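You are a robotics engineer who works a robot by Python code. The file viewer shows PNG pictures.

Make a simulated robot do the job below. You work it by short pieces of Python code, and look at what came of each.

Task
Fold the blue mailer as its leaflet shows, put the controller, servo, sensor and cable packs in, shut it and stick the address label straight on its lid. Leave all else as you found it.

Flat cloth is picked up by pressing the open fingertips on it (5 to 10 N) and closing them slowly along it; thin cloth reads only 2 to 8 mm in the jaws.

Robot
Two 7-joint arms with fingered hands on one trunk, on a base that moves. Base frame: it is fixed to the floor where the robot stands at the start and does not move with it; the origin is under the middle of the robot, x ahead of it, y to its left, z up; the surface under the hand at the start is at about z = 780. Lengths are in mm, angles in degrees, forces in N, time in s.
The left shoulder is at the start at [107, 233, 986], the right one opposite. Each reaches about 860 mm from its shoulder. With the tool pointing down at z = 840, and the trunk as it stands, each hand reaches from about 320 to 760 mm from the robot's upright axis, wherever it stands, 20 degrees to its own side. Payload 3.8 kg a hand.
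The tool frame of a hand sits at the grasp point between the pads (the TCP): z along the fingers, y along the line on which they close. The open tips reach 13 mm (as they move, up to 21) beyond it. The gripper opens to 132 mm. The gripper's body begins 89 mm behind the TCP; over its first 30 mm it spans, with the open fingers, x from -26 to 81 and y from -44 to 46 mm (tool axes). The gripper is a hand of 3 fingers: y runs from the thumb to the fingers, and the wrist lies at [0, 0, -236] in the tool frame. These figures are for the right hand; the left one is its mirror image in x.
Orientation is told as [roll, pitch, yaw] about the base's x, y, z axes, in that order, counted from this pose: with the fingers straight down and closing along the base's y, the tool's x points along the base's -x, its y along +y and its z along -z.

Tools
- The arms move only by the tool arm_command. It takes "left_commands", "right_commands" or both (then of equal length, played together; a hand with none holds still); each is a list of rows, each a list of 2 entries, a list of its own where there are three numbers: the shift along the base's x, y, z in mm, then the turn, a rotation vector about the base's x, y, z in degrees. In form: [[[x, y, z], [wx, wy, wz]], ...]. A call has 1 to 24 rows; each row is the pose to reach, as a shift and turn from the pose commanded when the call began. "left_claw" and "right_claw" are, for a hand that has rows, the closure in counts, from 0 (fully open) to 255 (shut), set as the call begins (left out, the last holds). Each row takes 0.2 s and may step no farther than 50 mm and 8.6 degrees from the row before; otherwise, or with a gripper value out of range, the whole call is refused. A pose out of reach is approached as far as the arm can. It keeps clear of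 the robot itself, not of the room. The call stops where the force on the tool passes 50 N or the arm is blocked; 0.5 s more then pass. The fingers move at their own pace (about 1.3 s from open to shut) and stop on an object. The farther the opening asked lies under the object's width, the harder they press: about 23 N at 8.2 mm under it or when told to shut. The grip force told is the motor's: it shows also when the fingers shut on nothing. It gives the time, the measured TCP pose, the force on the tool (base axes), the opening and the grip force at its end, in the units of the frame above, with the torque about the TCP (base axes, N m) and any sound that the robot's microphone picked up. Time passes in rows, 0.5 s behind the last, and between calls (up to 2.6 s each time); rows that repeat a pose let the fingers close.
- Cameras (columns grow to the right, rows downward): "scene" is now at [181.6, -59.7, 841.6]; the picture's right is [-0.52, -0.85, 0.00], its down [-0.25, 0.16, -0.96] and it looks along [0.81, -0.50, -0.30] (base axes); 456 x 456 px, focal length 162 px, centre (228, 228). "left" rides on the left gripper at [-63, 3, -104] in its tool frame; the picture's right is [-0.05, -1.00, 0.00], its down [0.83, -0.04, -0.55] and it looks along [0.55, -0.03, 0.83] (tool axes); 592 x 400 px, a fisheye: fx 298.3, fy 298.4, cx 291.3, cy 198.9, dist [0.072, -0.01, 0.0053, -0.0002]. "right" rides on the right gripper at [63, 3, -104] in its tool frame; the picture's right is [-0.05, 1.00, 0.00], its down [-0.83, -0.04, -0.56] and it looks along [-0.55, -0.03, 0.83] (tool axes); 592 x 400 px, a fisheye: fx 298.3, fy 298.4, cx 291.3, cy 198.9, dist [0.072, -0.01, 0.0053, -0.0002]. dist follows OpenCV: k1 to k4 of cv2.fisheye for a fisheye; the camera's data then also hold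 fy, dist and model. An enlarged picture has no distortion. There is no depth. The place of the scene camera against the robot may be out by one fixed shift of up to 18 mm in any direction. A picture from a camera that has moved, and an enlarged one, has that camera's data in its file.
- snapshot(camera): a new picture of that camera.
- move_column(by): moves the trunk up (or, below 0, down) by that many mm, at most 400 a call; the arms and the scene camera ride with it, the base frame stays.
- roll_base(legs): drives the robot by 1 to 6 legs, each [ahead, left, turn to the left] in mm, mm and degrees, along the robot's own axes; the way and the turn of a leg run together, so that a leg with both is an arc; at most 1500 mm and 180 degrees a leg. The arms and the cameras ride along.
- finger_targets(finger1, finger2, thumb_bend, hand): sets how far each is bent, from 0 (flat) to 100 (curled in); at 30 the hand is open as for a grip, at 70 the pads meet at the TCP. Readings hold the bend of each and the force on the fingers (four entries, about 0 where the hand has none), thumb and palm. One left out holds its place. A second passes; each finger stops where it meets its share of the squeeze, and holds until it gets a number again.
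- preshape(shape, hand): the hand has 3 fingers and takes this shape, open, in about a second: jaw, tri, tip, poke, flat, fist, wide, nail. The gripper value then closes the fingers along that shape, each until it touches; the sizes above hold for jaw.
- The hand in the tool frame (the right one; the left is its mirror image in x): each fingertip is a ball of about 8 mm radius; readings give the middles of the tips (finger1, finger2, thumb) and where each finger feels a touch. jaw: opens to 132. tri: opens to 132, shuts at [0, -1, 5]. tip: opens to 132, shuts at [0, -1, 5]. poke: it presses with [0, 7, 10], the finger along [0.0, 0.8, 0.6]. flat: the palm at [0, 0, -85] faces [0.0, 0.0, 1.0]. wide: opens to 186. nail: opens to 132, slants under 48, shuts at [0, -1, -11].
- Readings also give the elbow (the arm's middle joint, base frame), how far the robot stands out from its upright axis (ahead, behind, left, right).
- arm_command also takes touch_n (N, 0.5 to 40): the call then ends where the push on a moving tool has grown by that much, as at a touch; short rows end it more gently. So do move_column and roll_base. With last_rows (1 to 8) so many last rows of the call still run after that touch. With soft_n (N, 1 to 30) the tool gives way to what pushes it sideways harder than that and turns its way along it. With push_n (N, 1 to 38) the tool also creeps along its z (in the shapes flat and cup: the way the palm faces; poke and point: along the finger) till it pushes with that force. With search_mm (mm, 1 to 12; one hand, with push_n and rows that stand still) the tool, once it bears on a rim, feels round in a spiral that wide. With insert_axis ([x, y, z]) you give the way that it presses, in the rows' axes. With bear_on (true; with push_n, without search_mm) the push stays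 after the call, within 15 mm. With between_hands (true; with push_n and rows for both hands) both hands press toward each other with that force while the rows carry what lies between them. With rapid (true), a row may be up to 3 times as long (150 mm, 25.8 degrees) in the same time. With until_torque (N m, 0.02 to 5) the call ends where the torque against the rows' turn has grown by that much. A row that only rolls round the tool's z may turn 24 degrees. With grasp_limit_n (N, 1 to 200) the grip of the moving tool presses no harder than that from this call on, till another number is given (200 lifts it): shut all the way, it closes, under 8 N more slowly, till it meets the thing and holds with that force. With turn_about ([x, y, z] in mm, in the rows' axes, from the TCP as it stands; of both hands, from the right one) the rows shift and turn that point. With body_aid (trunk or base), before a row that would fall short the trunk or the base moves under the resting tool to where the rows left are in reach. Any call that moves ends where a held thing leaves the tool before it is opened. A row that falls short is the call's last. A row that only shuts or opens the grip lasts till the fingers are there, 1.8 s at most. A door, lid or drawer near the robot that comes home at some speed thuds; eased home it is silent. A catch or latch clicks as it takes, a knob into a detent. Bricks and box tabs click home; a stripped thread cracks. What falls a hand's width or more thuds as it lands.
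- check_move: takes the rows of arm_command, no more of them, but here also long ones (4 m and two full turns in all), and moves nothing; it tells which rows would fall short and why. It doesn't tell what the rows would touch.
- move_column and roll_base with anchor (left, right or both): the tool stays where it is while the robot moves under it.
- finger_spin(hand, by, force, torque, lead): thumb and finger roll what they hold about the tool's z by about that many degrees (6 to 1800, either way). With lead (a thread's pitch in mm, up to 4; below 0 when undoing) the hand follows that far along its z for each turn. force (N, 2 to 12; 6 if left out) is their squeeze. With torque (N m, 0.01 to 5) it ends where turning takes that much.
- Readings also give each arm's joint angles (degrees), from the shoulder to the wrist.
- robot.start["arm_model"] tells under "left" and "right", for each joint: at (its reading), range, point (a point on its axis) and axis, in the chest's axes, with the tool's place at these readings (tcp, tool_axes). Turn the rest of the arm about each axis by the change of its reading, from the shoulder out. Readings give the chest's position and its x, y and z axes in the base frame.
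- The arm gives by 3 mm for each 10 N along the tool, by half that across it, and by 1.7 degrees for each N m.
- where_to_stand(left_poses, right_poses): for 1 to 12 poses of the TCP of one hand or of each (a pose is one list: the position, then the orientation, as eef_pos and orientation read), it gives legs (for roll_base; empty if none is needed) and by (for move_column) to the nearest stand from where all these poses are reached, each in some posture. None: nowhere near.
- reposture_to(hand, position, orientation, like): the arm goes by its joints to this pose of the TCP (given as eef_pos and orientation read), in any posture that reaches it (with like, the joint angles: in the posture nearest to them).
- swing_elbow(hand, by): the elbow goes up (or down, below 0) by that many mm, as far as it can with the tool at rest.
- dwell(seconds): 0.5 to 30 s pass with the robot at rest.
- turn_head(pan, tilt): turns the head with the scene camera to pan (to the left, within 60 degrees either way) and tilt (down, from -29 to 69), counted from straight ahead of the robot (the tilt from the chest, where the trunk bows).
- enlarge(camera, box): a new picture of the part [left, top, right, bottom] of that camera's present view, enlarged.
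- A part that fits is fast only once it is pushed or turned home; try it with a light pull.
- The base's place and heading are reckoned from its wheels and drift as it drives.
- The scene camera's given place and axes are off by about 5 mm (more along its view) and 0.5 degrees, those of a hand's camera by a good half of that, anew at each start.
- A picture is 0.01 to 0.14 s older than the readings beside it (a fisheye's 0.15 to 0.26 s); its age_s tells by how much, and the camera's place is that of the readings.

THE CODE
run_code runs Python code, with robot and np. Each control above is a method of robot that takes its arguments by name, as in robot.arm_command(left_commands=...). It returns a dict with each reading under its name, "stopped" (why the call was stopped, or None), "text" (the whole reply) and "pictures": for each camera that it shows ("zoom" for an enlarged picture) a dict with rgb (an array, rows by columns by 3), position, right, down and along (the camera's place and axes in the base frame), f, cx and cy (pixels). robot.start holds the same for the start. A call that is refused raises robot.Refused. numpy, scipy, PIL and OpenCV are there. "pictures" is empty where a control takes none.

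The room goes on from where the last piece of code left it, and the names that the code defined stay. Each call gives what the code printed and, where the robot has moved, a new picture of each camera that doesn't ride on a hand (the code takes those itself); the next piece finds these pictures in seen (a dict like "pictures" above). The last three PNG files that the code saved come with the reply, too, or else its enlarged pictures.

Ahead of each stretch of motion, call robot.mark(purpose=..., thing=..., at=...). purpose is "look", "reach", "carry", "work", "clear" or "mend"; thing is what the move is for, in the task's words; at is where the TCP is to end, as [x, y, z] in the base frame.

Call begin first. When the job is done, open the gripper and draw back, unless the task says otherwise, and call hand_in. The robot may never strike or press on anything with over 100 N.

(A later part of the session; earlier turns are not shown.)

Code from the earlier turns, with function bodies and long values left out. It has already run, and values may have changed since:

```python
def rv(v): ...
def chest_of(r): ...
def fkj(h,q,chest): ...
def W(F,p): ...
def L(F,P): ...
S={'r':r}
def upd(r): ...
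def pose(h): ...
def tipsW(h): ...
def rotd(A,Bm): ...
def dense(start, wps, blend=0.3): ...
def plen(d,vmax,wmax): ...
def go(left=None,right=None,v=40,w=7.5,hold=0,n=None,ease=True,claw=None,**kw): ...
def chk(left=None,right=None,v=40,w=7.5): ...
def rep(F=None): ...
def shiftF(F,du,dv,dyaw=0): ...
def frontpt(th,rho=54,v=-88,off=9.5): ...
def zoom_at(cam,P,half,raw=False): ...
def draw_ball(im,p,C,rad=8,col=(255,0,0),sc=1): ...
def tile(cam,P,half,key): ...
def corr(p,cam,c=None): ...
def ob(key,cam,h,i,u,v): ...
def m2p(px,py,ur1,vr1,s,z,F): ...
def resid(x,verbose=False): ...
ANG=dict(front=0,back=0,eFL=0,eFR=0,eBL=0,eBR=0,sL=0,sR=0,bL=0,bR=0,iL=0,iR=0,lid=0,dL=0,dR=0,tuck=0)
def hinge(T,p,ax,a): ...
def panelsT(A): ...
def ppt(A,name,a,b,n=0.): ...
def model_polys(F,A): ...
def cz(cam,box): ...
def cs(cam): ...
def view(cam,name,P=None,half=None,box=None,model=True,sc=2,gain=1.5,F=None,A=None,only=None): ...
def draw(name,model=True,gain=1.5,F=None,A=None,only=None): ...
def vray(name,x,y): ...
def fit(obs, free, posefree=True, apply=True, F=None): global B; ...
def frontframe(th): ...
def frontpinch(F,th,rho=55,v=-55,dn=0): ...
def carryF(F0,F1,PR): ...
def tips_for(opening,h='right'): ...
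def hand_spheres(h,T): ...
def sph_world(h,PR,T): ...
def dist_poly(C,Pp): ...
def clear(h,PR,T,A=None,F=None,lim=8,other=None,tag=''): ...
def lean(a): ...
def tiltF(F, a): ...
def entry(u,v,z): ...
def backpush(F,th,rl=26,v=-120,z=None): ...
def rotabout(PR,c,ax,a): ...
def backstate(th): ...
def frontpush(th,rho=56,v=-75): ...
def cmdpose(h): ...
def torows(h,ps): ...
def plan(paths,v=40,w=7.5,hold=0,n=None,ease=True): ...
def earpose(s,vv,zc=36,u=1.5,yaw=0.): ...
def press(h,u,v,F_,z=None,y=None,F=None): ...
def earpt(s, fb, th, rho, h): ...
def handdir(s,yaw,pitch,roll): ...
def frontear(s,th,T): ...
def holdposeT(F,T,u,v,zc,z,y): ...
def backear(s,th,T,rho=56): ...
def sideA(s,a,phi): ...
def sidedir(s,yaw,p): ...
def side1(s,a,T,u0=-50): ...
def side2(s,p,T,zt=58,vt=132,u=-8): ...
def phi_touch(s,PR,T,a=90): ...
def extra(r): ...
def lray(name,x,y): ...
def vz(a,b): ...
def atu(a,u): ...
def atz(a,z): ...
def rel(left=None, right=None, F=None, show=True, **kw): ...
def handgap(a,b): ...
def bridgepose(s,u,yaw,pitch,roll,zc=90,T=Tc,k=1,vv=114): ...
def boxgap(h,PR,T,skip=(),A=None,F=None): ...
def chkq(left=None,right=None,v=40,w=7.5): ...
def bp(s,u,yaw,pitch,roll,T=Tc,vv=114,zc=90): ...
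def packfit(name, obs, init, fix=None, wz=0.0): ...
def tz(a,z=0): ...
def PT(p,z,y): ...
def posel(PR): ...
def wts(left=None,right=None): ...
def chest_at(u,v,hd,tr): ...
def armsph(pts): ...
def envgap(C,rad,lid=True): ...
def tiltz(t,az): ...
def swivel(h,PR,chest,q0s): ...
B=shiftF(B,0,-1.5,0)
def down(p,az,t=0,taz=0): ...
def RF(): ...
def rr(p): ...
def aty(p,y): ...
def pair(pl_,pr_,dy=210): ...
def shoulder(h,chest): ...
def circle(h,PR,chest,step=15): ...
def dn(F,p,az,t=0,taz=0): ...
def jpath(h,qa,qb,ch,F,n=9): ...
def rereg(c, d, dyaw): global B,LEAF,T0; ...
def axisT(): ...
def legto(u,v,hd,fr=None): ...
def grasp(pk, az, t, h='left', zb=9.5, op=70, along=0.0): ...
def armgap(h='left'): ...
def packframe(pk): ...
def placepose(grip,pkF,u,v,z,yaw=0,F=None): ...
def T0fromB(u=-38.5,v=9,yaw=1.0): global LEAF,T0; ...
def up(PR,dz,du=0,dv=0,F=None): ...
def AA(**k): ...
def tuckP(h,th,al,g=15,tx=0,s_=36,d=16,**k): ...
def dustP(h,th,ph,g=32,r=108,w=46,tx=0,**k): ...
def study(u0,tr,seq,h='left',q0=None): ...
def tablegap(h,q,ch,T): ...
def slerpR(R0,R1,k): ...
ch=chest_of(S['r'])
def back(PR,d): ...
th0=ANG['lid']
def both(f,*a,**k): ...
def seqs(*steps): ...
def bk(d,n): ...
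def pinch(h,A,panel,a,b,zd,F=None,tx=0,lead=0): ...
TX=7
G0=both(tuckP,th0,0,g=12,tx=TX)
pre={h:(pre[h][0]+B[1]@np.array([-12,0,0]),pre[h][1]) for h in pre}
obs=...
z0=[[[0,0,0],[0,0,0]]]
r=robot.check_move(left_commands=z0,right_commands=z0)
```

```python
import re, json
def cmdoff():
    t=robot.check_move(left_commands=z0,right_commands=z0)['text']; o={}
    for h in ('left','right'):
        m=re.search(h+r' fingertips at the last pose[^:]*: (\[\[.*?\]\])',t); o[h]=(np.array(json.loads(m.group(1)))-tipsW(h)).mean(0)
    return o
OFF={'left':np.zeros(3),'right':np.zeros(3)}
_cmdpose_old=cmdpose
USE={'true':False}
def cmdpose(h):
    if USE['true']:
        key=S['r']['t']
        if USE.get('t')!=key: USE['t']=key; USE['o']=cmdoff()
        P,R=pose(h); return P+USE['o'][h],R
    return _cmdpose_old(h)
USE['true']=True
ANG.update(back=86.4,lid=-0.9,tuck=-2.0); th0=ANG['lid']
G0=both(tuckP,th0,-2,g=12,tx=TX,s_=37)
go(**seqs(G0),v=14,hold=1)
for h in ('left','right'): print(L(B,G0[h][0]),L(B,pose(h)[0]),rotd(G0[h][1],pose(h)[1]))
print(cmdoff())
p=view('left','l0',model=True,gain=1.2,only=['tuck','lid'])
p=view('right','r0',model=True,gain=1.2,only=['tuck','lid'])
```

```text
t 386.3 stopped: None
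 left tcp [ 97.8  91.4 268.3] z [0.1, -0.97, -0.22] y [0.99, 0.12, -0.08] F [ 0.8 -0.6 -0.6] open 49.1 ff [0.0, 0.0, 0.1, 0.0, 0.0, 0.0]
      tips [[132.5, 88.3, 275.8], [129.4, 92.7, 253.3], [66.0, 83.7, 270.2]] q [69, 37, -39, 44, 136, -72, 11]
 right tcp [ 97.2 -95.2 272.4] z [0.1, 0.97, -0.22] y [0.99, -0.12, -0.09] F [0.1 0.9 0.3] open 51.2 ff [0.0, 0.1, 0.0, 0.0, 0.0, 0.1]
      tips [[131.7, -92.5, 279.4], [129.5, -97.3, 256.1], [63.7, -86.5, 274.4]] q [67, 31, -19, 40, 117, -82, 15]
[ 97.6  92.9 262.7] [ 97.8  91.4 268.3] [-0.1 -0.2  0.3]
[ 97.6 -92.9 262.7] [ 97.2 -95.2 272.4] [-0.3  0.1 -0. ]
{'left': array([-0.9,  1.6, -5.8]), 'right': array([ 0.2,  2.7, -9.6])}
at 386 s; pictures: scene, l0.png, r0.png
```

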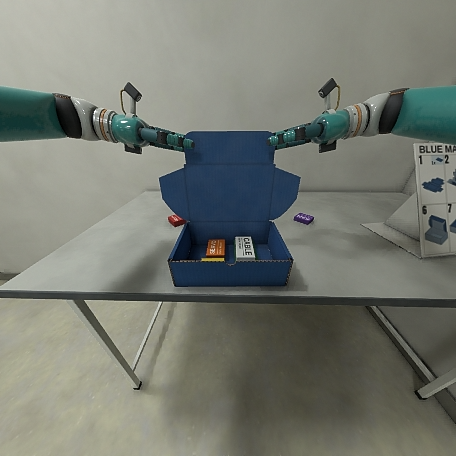

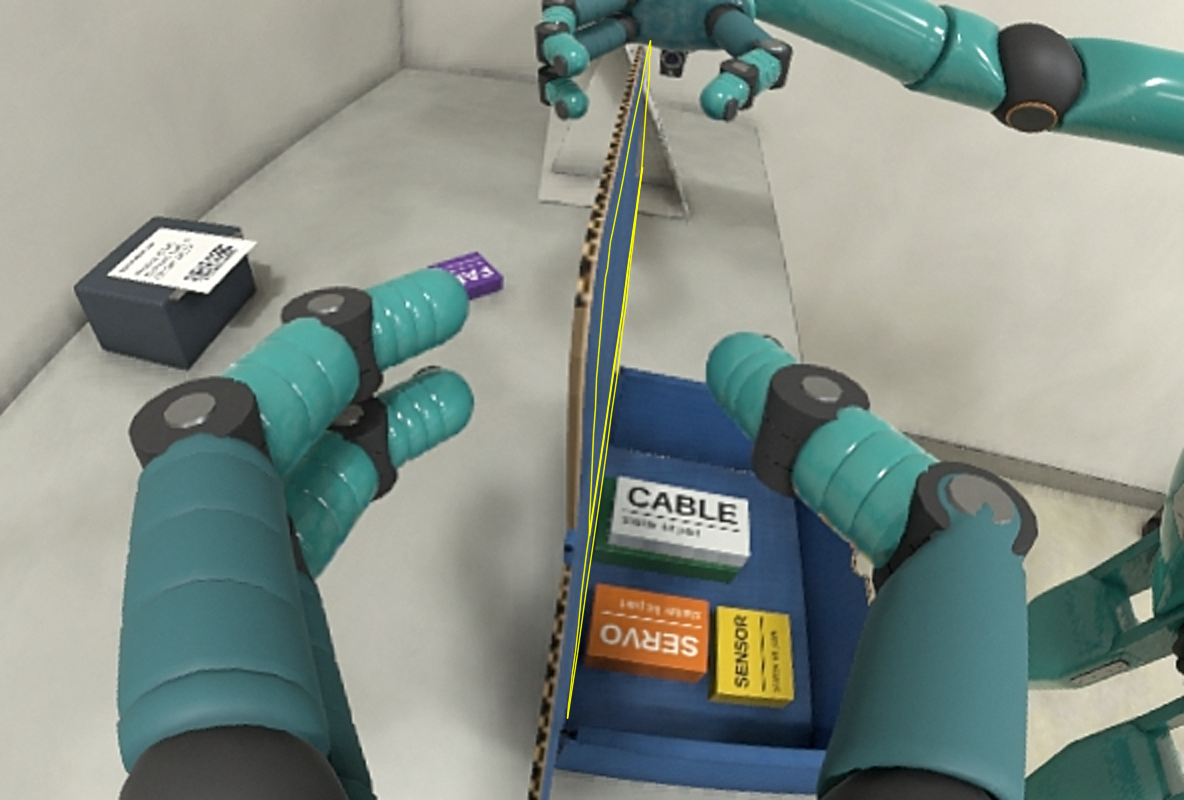

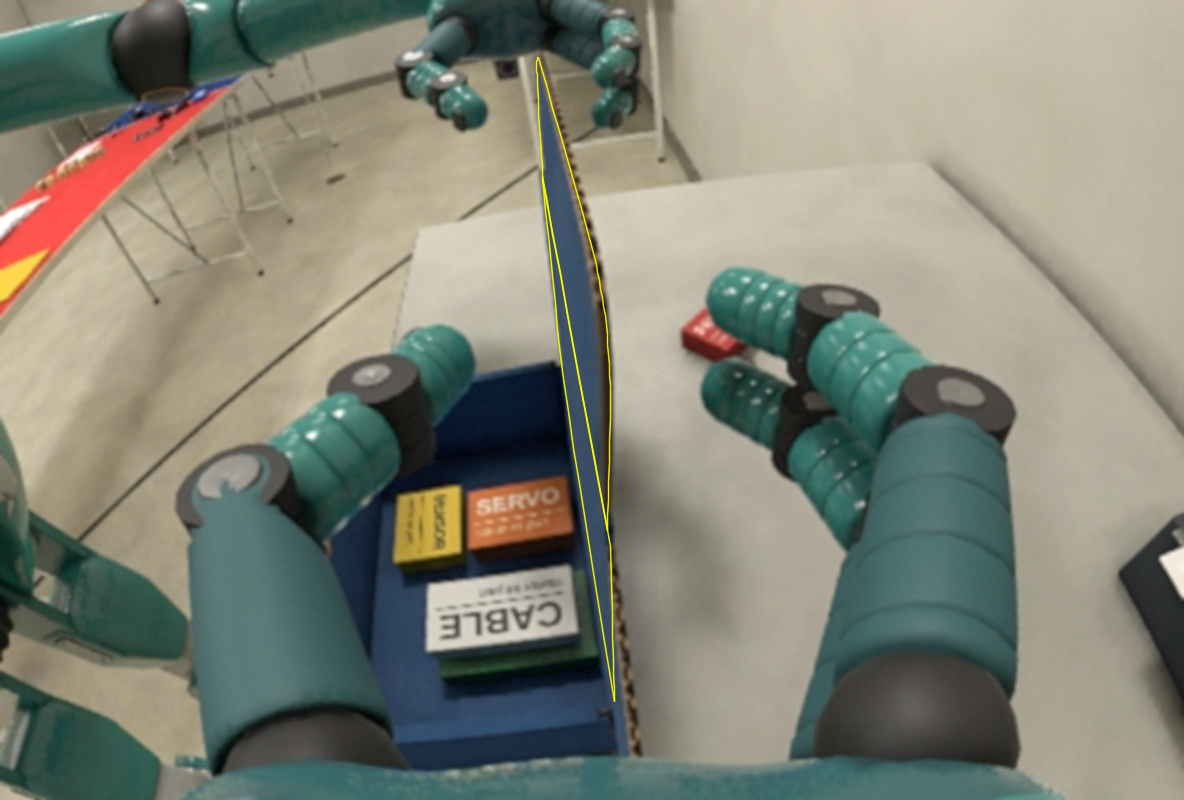

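```python
USE['true']=False
robot.mark(purpose='work',thing='lid tuck flap',at=tuckP('left',3,100)[0].round().tolist())
r=rel(left=[([0.5,0,-1],[0,0,0])]*4,right=[([0,2,-4.5],[0,0,0])]*4,left_claw=255,right_claw=255,grasp_limit_n=200)
p=view('left','l0',model=True,gain=1.2,only=['tuck','lid'])
```

```text
t 387.6 stopped: None
 left tcp [ 97.9  91.8 266.3] z [0.1, -0.97, -0.21] y [0.99, 0.12, -0.08] F [ 0.2  0.1 -0.1] open 21.1 ff [0.0, 0.0, 0.0, 0.1, 0.0, 0.1]
      tips [[116.4, 86.5, 276.1], [113.7, 91.1, 251.8], [78.6, 85.0, 267.4]] q [68, 37, -39, 44, 136, -72, 11]
 right tcp [ 96.  -90.3 268.6] z [0.1, 0.97, -0.22] y [0.99, -0.12, -0.09] F [-0.1  0.3  0.3] open 23.4 ff [0.0, 0.1, 0.0, 0.0, 0.0, 0.0]
      tips [[116.1, -85.2, 277.4], [113.6, -90.2, 254.2], [75.8, -84.6, 269.3]] q [67, 31, -19, 40, 117, -81, 15]
["left joints allow a turn about the tool's z of: [190.0, -170.0]", "right joints allow a turn about the tool's z of: [160.0, -180.0]"]
at 388 s; pictures: scene, l0.png
```

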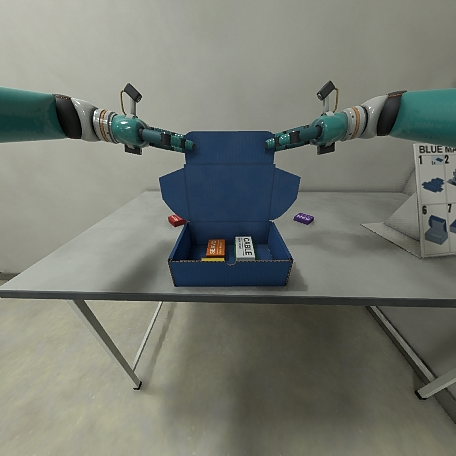

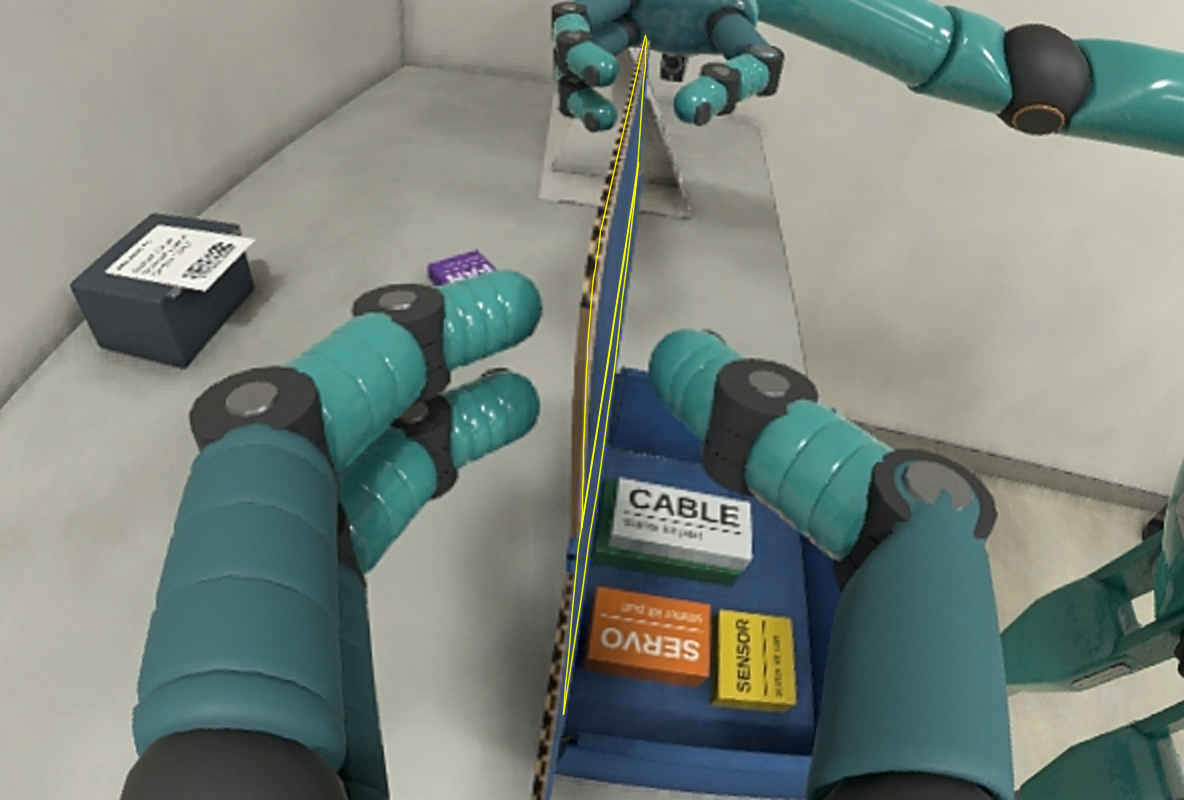

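```python
r=rel(left=[([0,0,0],[0,0,0])],right=[([0,0,0],[0,0,0])],left_claw=255,right_claw=255)
print(r['left_moment'],r['right_moment'],cmdoff())
```

```text
t 388.9 stopped: None
 left tcp [ 98.   92.8 266. ] z [0.1, -0.97, -0.21] y [0.99, 0.12, -0.08] F [-0.9 -2.3  0.1] open 0.0 ff [10.5, 9.5, 0.0, 0.1, 20.3, 0.1]
      tips [[105.0, 86.1, 277.3], [101.9, 91.0, 252.9], [89.7, 89.2, 265.5]] q [68, 37, -39, 44, 136, -72, 11]
 right tcp [ 97.2 -90.4 268. ] z [0.1, 0.97, -0.22] y [0.99, -0.12, -0.09] F [0.2 2.  0.9] open 0.0 ff [9.4, 10.2, 0.0, 0.0, 18.8, 0.1]
      tips [[104.2, -84.0, 277.6], [101.5, -88.6, 255.9], [87.8, -86.5, 267.9]] q [67, 31, -19, 40, 117, -81, 15]
["left joints allow a turn about the tool's z of: [190.0, -170.0]", "right joints allow a turn about the tool's z of: [160.0, -180.0]"]
[-0.02, 0.06, -0.03] [0.03, 0.0, 0.03] {'left': array([ 0.1,  0.1, -4.2]), 'right': array([  1.2,  -0.2, -10.1])}
at 389 s; pictures: scene
```

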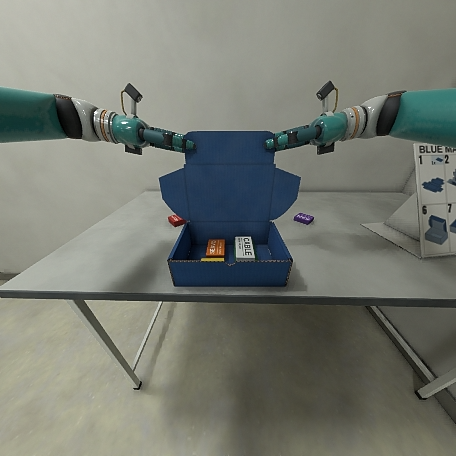

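```python
def panelF(A,name,F=None):
    F=F or B; Rp,t=panelsT(A)[name]; return (W(F,t),F[1]@Rp)
def follow(panels,A0,A1,n,dz=(0,0),du=0,dv=(0,0),ease=True,txd=0,**kw):
    # rows that carry each hand rigidly with its panel from angles A0 to A1 (box slid by du)
    st=np.ones(n)
    if ease and n>=4: st[0]=st[-1]=0.55
    f=np.cumsum(st)/st.sum(); a={}
    for i,(h,pn) in enumerate(panels.items()):
        P,R=pose(h); F0=panelF(A0,pn); rows=[]
        for k in f:
            A={key:A0[key]+(A1[key]-A0[key])*k for key in A0}
            P1,R1=carryF(F0,panelF(A,pn,shiftF(B,du*k,0)),(P,R))
            if txd: c=P1+R1@np.array([0,0,5.]); Rx=rv(-R1[:,0]*txd*k); R1=Rx@R1; P1=c+Rx@(P1-c)
            P1=P1+B[1]@np.array([0,dv[i]*k,dz[i]*k])
            rows.append([(P1-P).round(2).tolist(),rotd(R,R1).round(3).tolist()])
        a[h+'_commands']=rows
    if kw.pop('check',False): print(robot.check_move(**a)['text']); return
    r=upd(robot.arm_command(**a,**kw)); rep()
    print('moments',(np.array(r['left_moment'])@B[1]).round(2),(np.array(r['right_moment'])@B[1]).round(2)); return r
TK={'left':'tuck','right':'tuck'}
A0=AA(); A1=AA(lid=8,tuck=30)
r=follow(TK,A0,A1,7,dz=(0,1)); ANG.update(A1)
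print(cmdoff())
p=view('scene','s2',P=[30,0,130],half=88,model=True)
p=view('left','l0',model=True,gain=1.2,only=['tuck','lid','back','bL','bR','front'])
```

```text
t 390.8 stopped: None
 left tcp [ 44.8  93.1 260.5] z [0.22, -0.97, -0.09] y [0.8, 0.13, 0.58] F [-1.5 -1.1  5.7] open 0.0 ff [13.3, 8.9, 0.0, 0.0, 20.5, 0.1]
      tips [[45.1, 85.9, 274.0], [56.6, 92.5, 253.0], [38.8, 89.4, 254.8]] q [49, 42, -28, 74, 132, -56, -21]
 right tcp [ 43.  -89.6 262.7] z [0.22, 0.97, -0.1] y [0.81, -0.13, 0.58] F [-0.2  3.2  4.1] open 0.0 ff [12.8, 9.5, 0.1, 0.0, 21.0, 0.0]
      tips [[42.1, -82.6, 276.1], [53.8, -87.5, 255.0], [35.9, -85.7, 256.5]] q [46, 33, -11, 73, 114, -67, -14]
moments [-0.1  0.1 -0.1] [0.  0.1 0. ]
{'left': array([ 1.2, -0.2, -6.2]), 'right': array([  3.3,  -0.8, -11.5])}
at 391 s; pictures: scene, s2.png, l0.png
```

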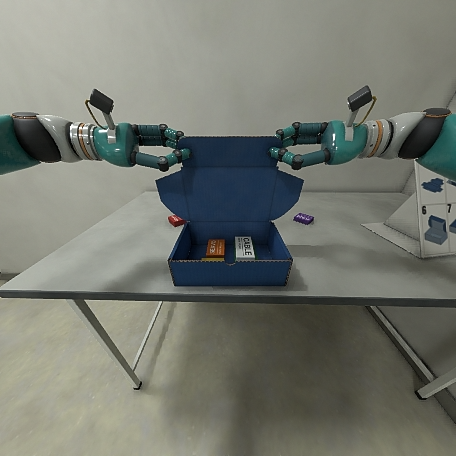

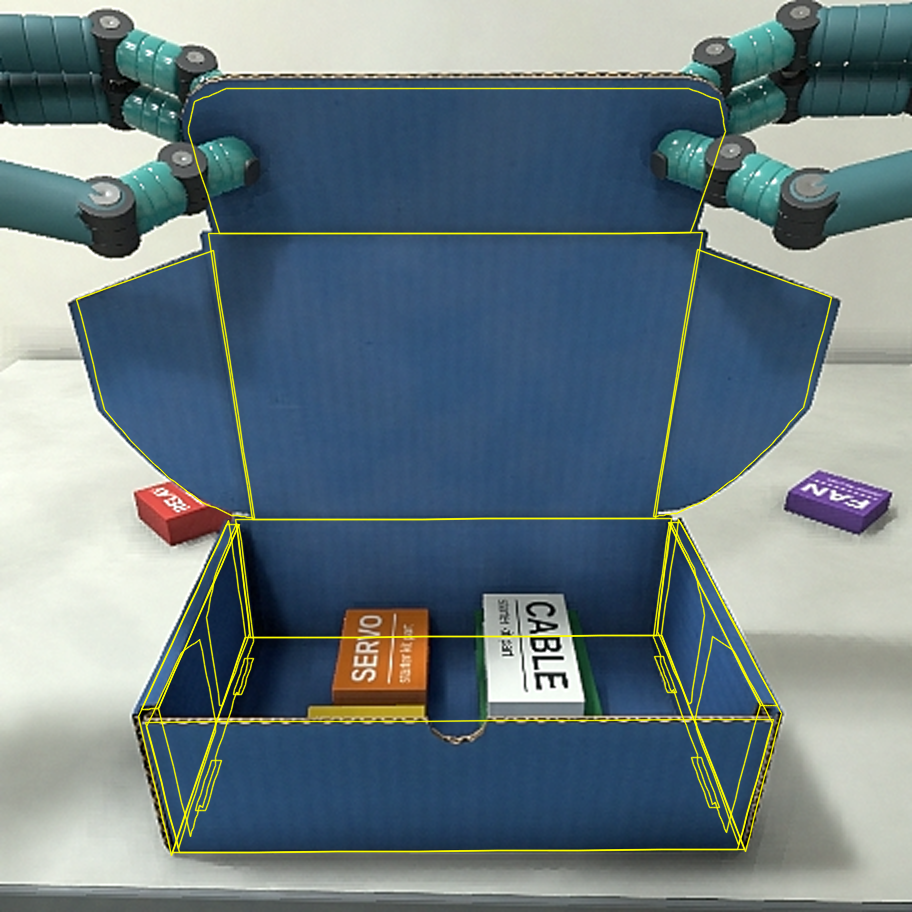

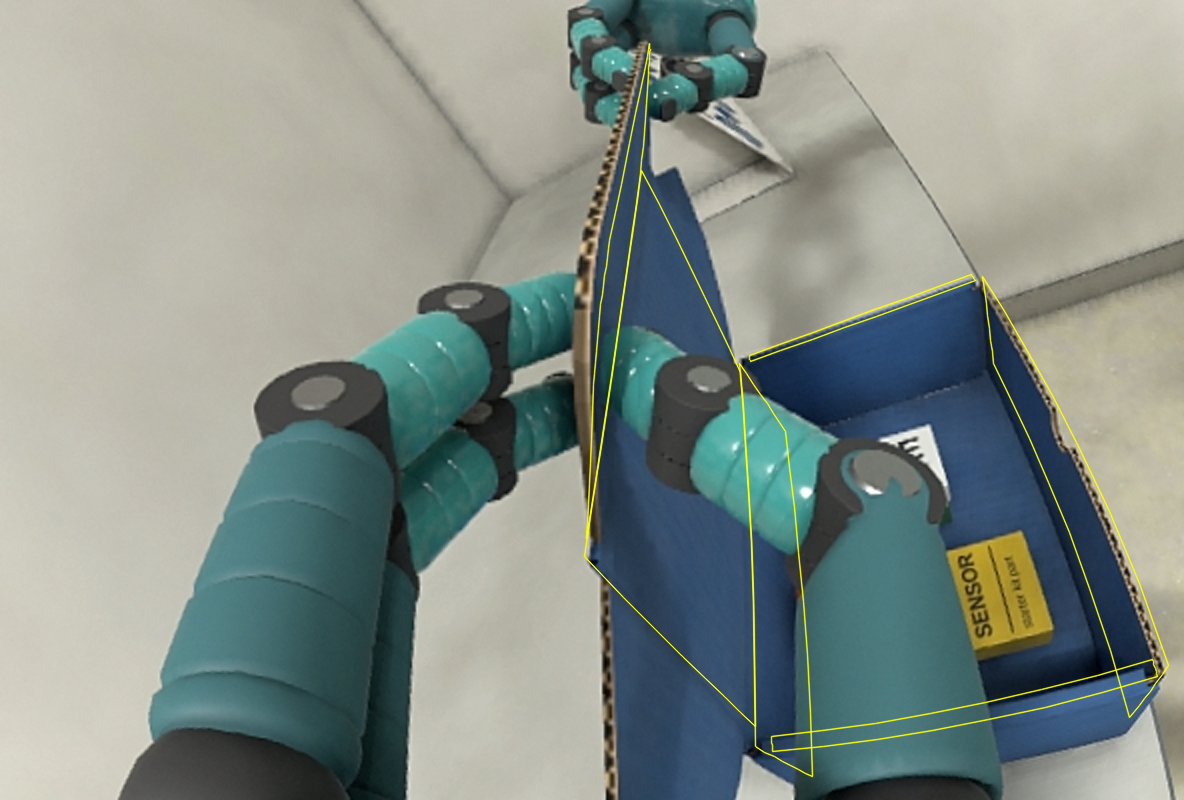

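```python
A0=AA(); A1=AA(lid=6,tuck=68)
r=follow(TK,A0,A1,6,dz=(3,2.5),dv=(0,0.5)); ANG.update(A1)
fz=[r[h+'_wrist_force'][2] for h in ('left','right')]; print(fz)
p=view('scene','s2',P=[30,0,130],half=88,model=True)
```

```text
t 392.5 stopped: None
 left tcp [ 34.3  92.6 241.4] z [0.23, -0.97, 0.05] y [0.31, 0.13, 0.94] F [ 0.5 -1.   3.2] open 0.0 ff [13.0, 9.9, 0.1, 0.0, 19.6, 0.1]
      tips [[26.5, 86.0, 251.5], [48.3, 92.0, 242.2], [32.9, 88.9, 233.2]] q [42, 34, -18, 73, 129, -59, -62]
 right tcp [ 33.  -89.8 241.8] z [0.24, 0.97, 0.05] y [0.31, -0.12, 0.94] F [-1.   2.   1.8] open 0.0 ff [11.5, 10.2, 0.0, 0.0, 20.2, 0.0]
      tips [[24.5, -82.8, 250.8], [47.3, -88.0, 243.4], [31.0, -85.8, 232.6]] q [40, 25, -3, 73, 114, -69, -56]
moments [-0.1  0.   0. ] [0.1 0.  0. ]
[3.2, 1.8]
at 393 s; pictures: scene, s2.png
```

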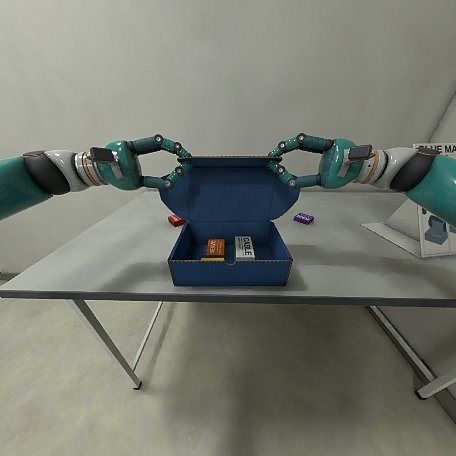

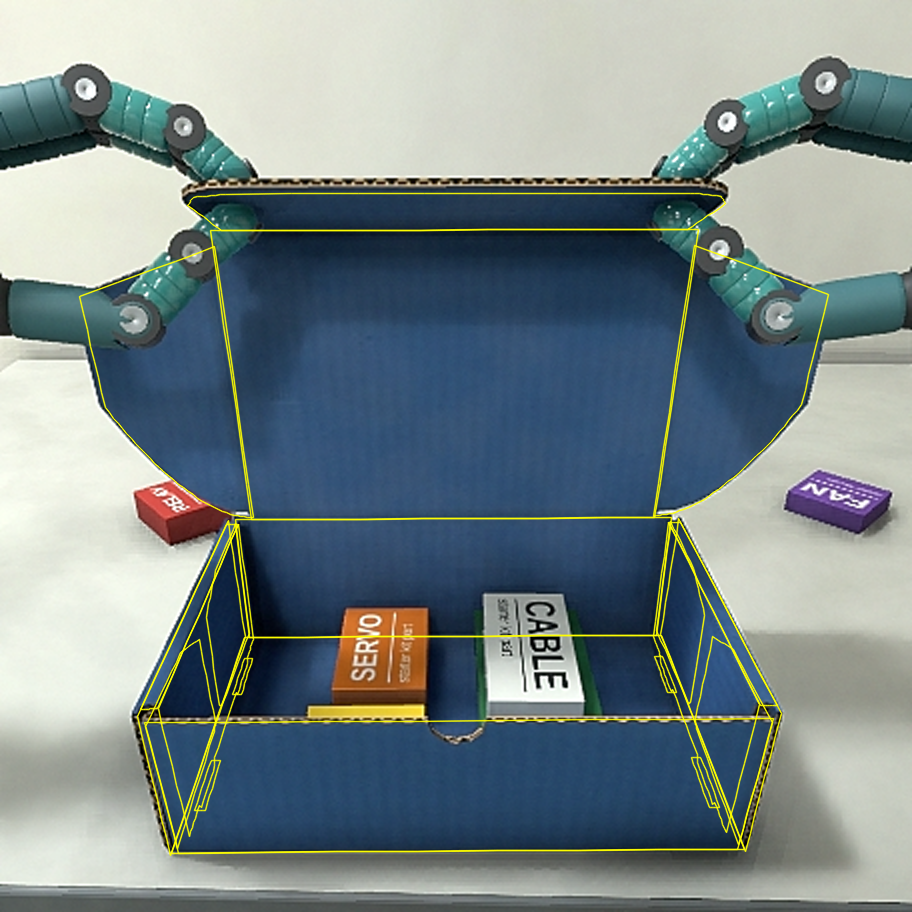

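```python
A0=AA(); A1=AA(lid=4,tuck=103)
r=follow(TK,A0,A1,6,dz=(1.5,1)); ANG.update(A1)
p=view('scene','s2',P=[30,0,130],half=88,model=True)
p=view('left','l0',model=True,gain=1.2,only=['tuck','lid','back','bL','bR','front'])
```

```text
t 394.1 stopped: None
 left tcp [ 38.   92.4 216.9] z [0.17, -0.97, 0.17] y [-0.26, 0.12, 0.96] F [ 0.5 -1.5  2.8] open 0.0 ff [12.2, 10.2, 0.1, 0.0, 20.1, 0.1]
      tips [[26.4, 86.0, 219.7], [48.3, 90.4, 226.4], [40.8, 88.8, 209.5]] q [43, 25, -10, 59, 129, -72, -104]
 right tcp [ 35.5 -89.4 216.9] z [0.18, 0.97, 0.17] y [-0.25, -0.12, 0.96] F [-0.9  0.7  2.8] open 0.1 ff [11.0, 10.9, 0.0, 0.0, 19.4, 0.0]
      tips [[23.5, -82.3, 219.8], [46.7, -87.7, 226.0], [38.8, -85.4, 208.1]] q [43, 19, 3, 58, 116, -79, -100]
moments [-0.1  0.  -0. ] [ 0.  -0.1  0.1]
at 394 s; pictures: scene, s2.png, l0.png
```

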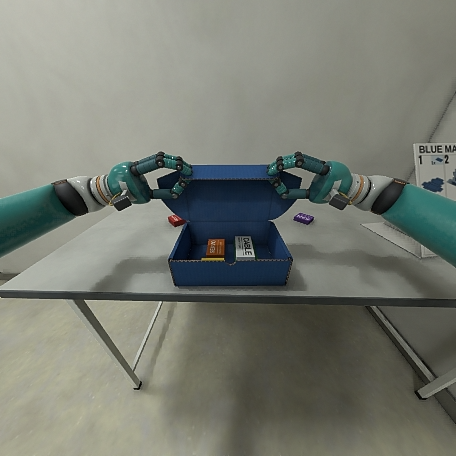

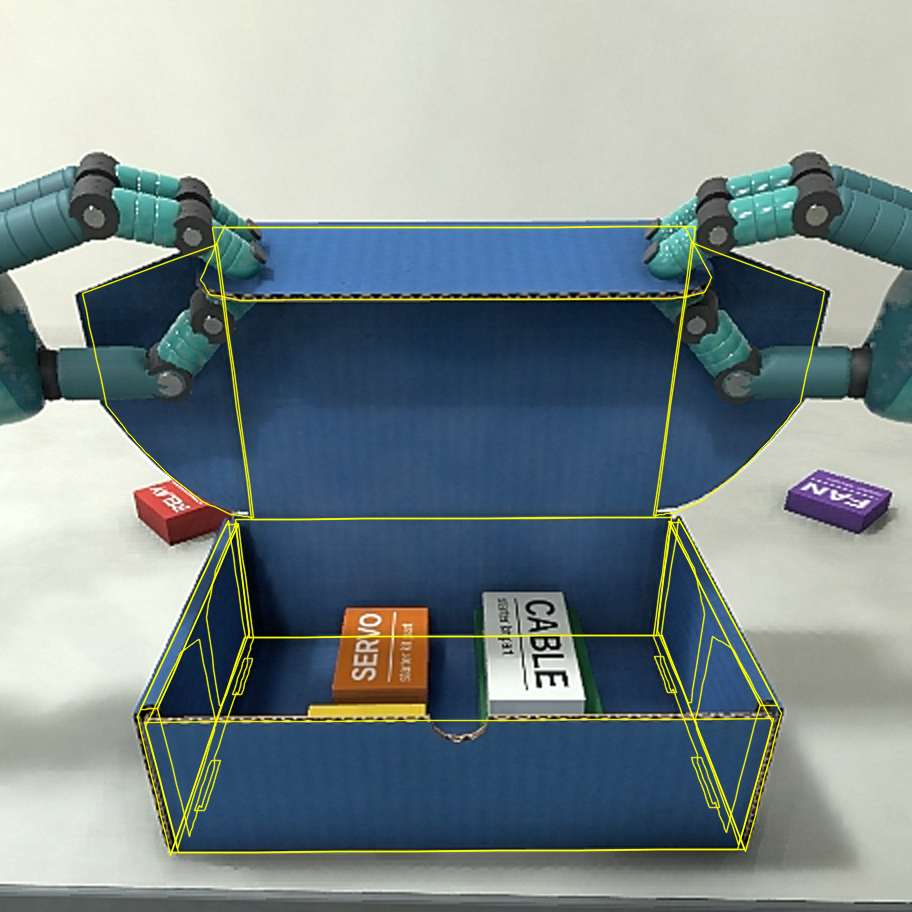

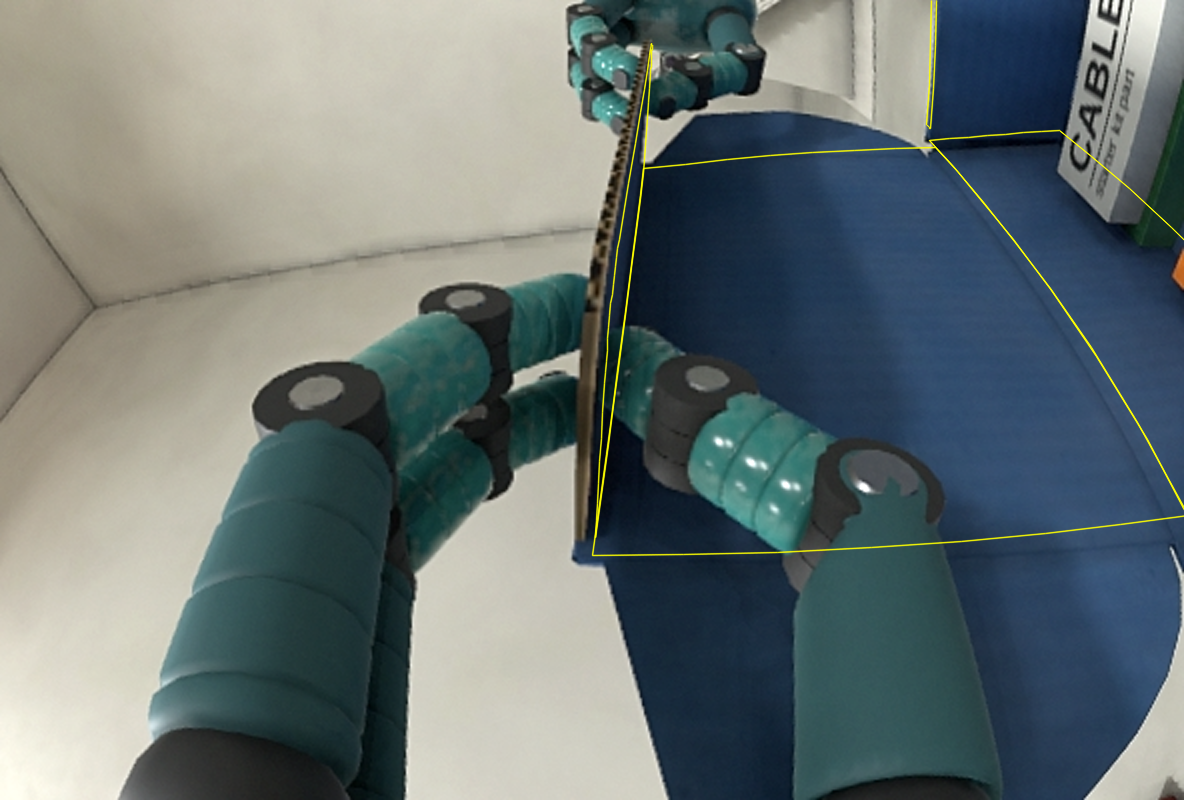

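```python
Ar=AA(lid=0.5,tuck=64)
rel1={h:carryF(panelF(ANG,'tuck'),panelF(AA(lid=1.5,tuck=70),'tuck'),pose(h)) for h in ('left','right')}
out1={h:back(carryF(panelF(ANG,'tuck'),panelF(AA(lid=1.5,tuck=58),'tuck'),pose(h)),42) for h in ('left','right')}
D0=both(dustP,0.5,0,tx=6,g=34,r=106,w=47)
mid={h:(0.5*(out1[h][0]+bk(D0,70)[h][0])+B[1]@np.array([-5,0,14]),slerpR(out1[h][1],D0[h][1],0.6)) for h in D0}
stp=[rel1,out1,mid,bk(D0,66),bk(D0,36)]
for h in ('left','right'):
    ds=dense(rel1[h],[s[h] for s in stp[1:]]); print(h,[boxgap(h,ds[i],tips_for(46,h),A=Ar)[0::2] for i in range(0,len(ds),len(ds)//16)])
chk(**seqs(*stp,D0),w=8)
```

```text
left [(15.4, 'tuck'), (20.0, 'tuck'), (27.2, 'tuck'), (29.8, 'tuck'), (31.8, 'tuck'), (34.2, 'tuck'), (37.0, 'tuck'), (40.0, 'tuck'), (43.2, 'tuck'), (46.6, 'tuck'), (50.1, 'tuck'), (49.3, 'dL'), (46.3, 'dL'), (43.9, 'dL'), (42.4, 'dL'), (42.7, 'dL'), (28.0, 'dL')]
right [(15.8, 'tuck'), (20.1, 'tuck'), (25.4, 'tuck'), (27.8, 'tuck'), (29.8, 'tuck'), (32.3, 'tuck'), (35.1, 'tuck'), (38.3, 'tuck'), (41.6, 'tuck'), (45.2, 'tuck'), (48.9, 'tuck'), (49.3, 'dR'), (46.2, 'dR'), (43.8, 'dR'), (42.3, 'dR'), (42.8, 'dR'), (26.2, 'dR')]
18 rows; every row is in reach
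left fingertips at the last pose, as now bent (base frame): [[420.0, -26.0, 966.0], [416.0, -7.0, 953.0], [404.0, -19.0, 961.0]]
right fingertips at the last pose, as now bent (base frame): [[477.0, -312.0, 959.0], [479.0, -332.0, 946.0], [464.0, -325.0, 954.0]]
at 394 s; pictures: scene
```

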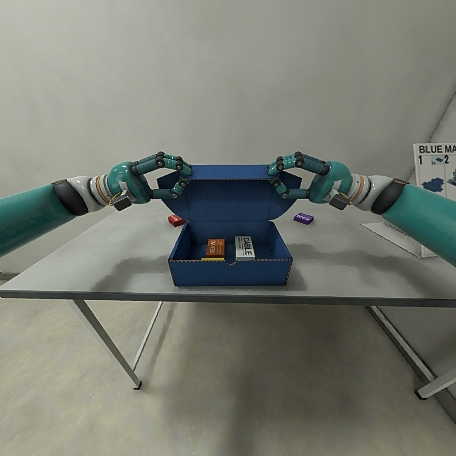

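```python
robot.mark(purpose='clear',thing='lid tuck flap',at=out1['left'][0].round().tolist())
A0=AA(); A1=AA(lid=1.5,tuck=70)
r=follow(TK,A0,A1,5,left_claw=166,right_claw=192); ANG.update(lid=0.5,tuck=64)
mid={h:(0.5*(out1[h][0]+bk(D0,58)[h][0])+B[1]@np.array([-5,0,6]),slerpR(out1[h][1],D0[h][1],0.6)) for h in D0}
if not r['stopped']:
    robot.mark(purpose='reach',thing='lid dust flaps',at=D0['left'][0].round().tolist())
    go(**seqs(out1,mid,bk(D0,54),bk(D0,32)),v=36,w=8)
p=view('scene','s2',P=[30,0,130],half=88,model=True)
p=view('left','l0',model=True,gain=1.2,only=['tuck','lid','dL'])
p=view('right','r0',model=True,gain=1.2,only=['tuck','lid','dR'])
```

```text
Traceback (most recent call last):
  File "code217", line 3, in <module>
    r=follow(TK,A0,A1,5,left_claw=166,right_claw=192); ANG.update(lid=0.5,tuck=64)
  File "code213", line 18, in follow
    r=upd(robot.arm_command(**a,**kw)); rep()
          ~~~~~~~~~~~~~~~~~^^^^^^^^^^
Refused: row 2 steps farther than a row can; nothing moved
at 394 s; pictures: scene
```

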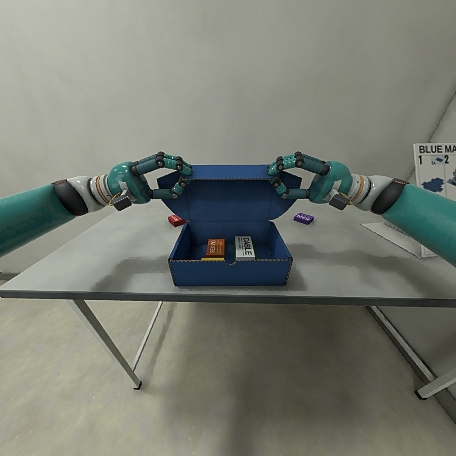

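```python
r=follow(TK,A0,A1,6,left_claw=166,right_claw=192); ANG.update(lid=0.5,tuck=64)
mid={h:(0.5*(out1[h][0]+bk(D0,58)[h][0])+B[1]@np.array([-5,0,6]),slerpR(out1[h][1],D0[h][1],0.6)) for h in D0}
if not r['stopped']:
    robot.mark(purpose='reach',thing='lid dust flaps',at=D0['left'][0].round().tolist())
    go(**seqs(out1,mid,bk(D0,54),bk(D0,32)),v=36,w=8)
p=view('scene','s2',P=[30,0,130],half=88,model=True)
p=view('left','l0',model=True,gain=1.2,only=['tuck','lid','dL'])
p=view('right','r0',model=True,gain=1.2,only=['tuck','lid','dR'])
```

```text
t 395.7 stopped: None
 left tcp [ 47.5  92.1 242.2] z [0.24, -0.97, 0.04] y [0.34, 0.12, 0.93] F [-0.5 -0.4 -0.3] open 46.2 ff [0.1, 0.1, 0.0, 0.0, 0.0, 0.0]
      tips [[48.6, 89.1, 276.3], [70.7, 93.6, 267.4], [37.4, 84.2, 212.2]] q [44, 34, -19, 70, 130, -60, -60]
 right tcp [ 46.  -89.8 244.1] z [0.24, 0.97, 0.03] y [0.35, -0.11, 0.93] F [ 0.5 -0.5 -0.5] open 46.5 ff [0.1, 0.0, 0.1, 0.0, 0.1, 0.0]
      tips [[46.4, -86.4, 277.3], [69.4, -91.2, 268.6], [36.5, -82.0, 215.1]] q [43, 26, -4, 69, 114, -69, -54]
moments [ 0. -0. -0.] [-0.  0.  0.]
t 398.7 stopped: None
 left tcp [ 86.2 177.5 213.9] z [0.07, -0.55, -0.83] y [1.0, 0.07, 0.03] F [1.  0.1 0.4] open 46.2 ff [0.1, 0.1, 0.0, 0.0, 0.0, 0.0]
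      tips [[117.8, 167.1, 216.9], [117.6, 187.1, 204.0], [54.2, 173.0, 209.4]] q [80, 46, -57, 52, 110, -79, 22]
 right tcp [  85.4 -176.7  213.1] z [0.07, 0.56, -0.83] y [1.0, -0.07, 0.04] F [-1.1 -0.1 -0.6] open 46.8 ff [0.1, 0.1, 0.0, 0.0, 0.0, 0.0]
      tips [[116.7, -166.2, 217.6], [116.2, -186.5, 203.1], [54.6, -172.2, 208.0]] q [74, 41, -36, 50, 92, -88, 22]
at 399 s; pictures: scene, s2.png, l0.png, r0.png
```

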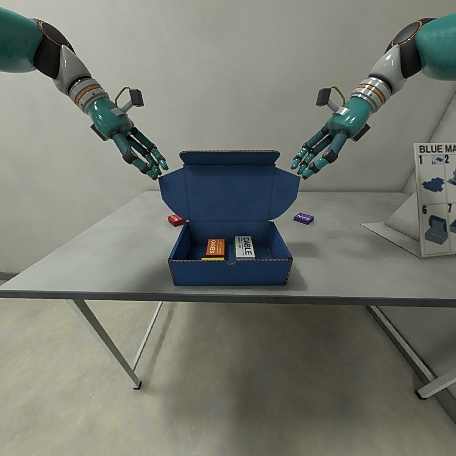

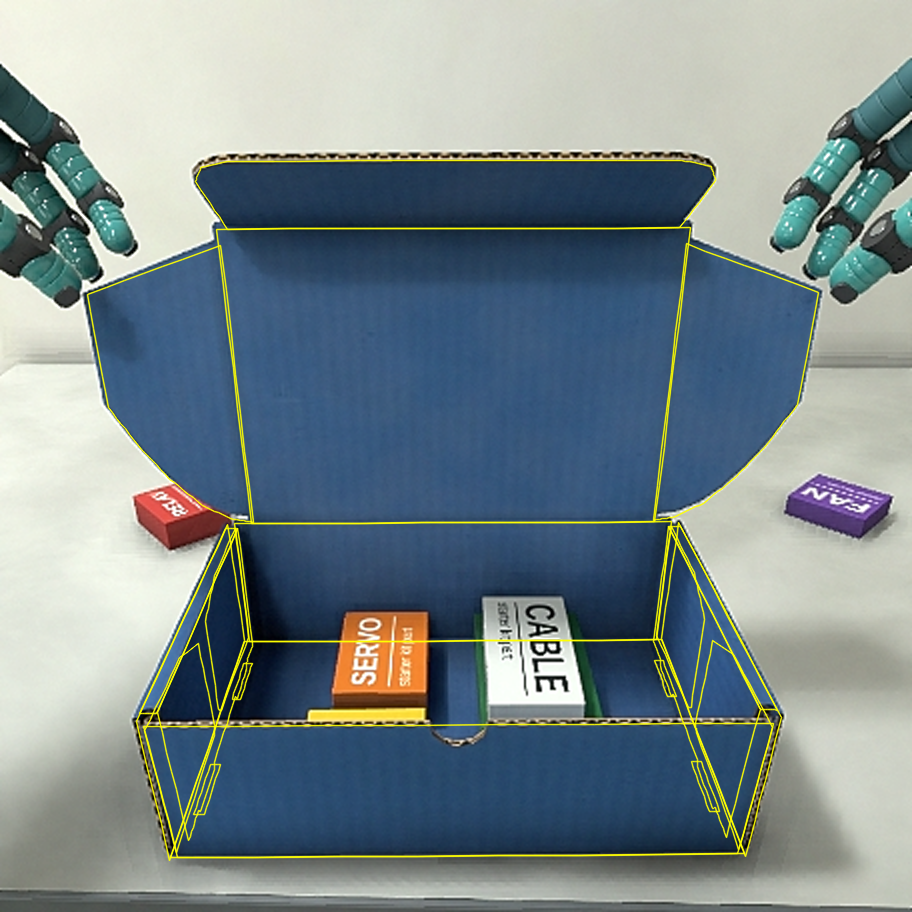

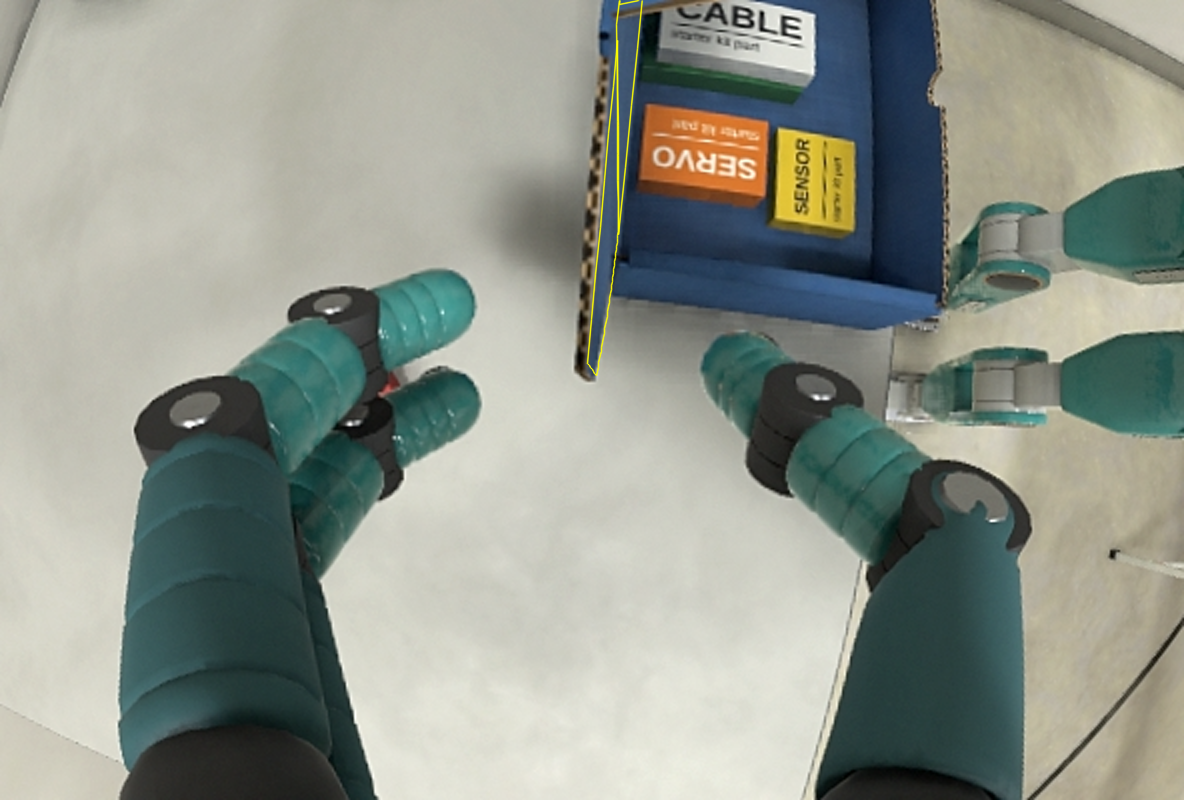

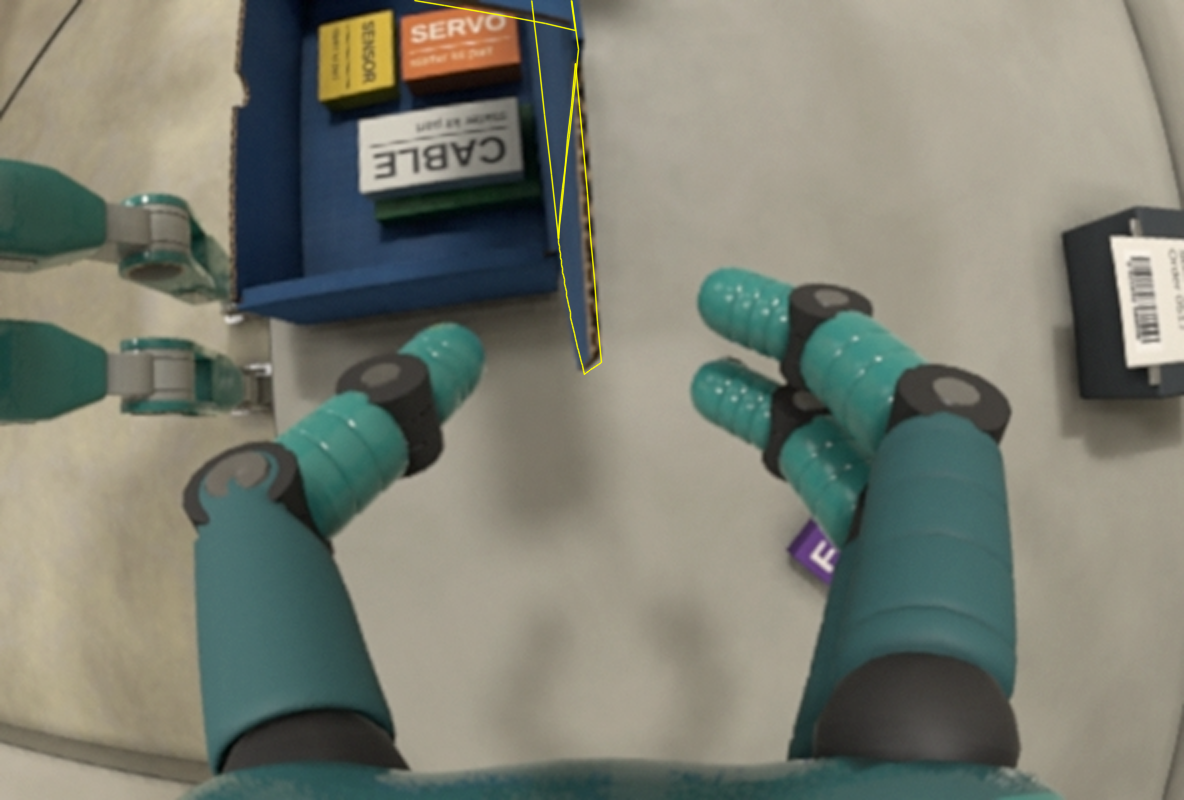

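```python
ANG.update(lid=0.3)
D0=both(dustP,0.3,0,tx=6,g=34,r=107,w=47)
r=go(**seqs(D0),v=14,claw={'left':205,'right':222})
robot.mark(purpose='work',thing='lid dust flaps',at=dustP('left',0,95)[0].round().tolist())
r=rel(left=[([0,0,0],[0,0,0])],right=[([0,0,0],[0,0,0])],left_claw=255,right_claw=255)
DU={'left':'dL','right':'dR'}
follow(DU,AA(),AA(dL=95,dR=95,lid=1),16,txd=-6,check=True)
p=view('scene','s2',P=[30,0,130],half=88,model=True)
```

```text
t 399.9 stopped: None
 left tcp [ 88.6 157.1 187. ] z [0.06, -0.56, -0.83] y [1.0, 0.06, 0.03] F [ 0.2  0.9 -0.4] open 23.3 ff [0.1, 0.1, 0.0, 0.0, 0.1, 0.1]
      tips [[108.2, 144.9, 190.3], [106.6, 164.9, 177.3], [71.5, 154.4, 183.6]] q [79, 43, -58, 50, 109, -77, 21]
 right tcp [  90.1 -157.5  186.8] z [0.05, 0.56, -0.83] y [1.0, -0.06, 0.03] F [-0.4  0.3 -0.5] open 22.9 ff [0.0, 0.1, 0.0, 0.1, 0.0, 0.0]
      tips [[108.9, -146.5, 190.5], [105.4, -166.4, 176.8], [74.6, -155.9, 184.9]] q [74, 37, -37, 46, 91, -87, 19]
t 401.6 stopped: None
 left tcp [ 88.6 157.  186.8] z [0.06, -0.56, -0.83] y [1.0, 0.06, 0.03] F [ 0.4 -1.8 -0.1] open 0.1 ff [10.6, 11.1, 0.0, 0.0, 21.7, 0.0]
      tips [[96.6, 144.7, 189.8], [95.1, 164.2, 176.2], [82.0, 153.6, 183.4]] q [79, 43, -58, 50, 109, -77, 21]
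 right tcp [  90.8 -157.6  186.2] z [0.05, 0.56, -0.83] y [1.0, -0.06, 0.03] F [-0.7  0.7 -0.7] open 0.4 ff [9.2, 10.3, 0.0, 0.0, 19.8, 0.0]
      tips [[97.9, -145.9, 188.7], [96.4, -164.7, 176.2], [83.4, -155.3, 184.4]] q [74, 37, -37, 46, 91, -87, 19]
["left joints allow a turn about the tool's z of: [190.0, -150.0]", "right joints allow a turn about the tool's z of: [150.0, -190.0]"]
every row is in reach
left fingertips at the last pose, as now bent (base frame): [[383.0, -67.0, 968.0], [363.0, -73.0, 955.0], [376.0, -84.0, 962.0]]
right fingertips at the last pose, as now bent (base frame): [[425.0, -291.0, 961.0], [404.0, -292.0, 949.0], [412.0, -277.0, 957.0]]
at 402 s; pictures: scene, s2.png
```

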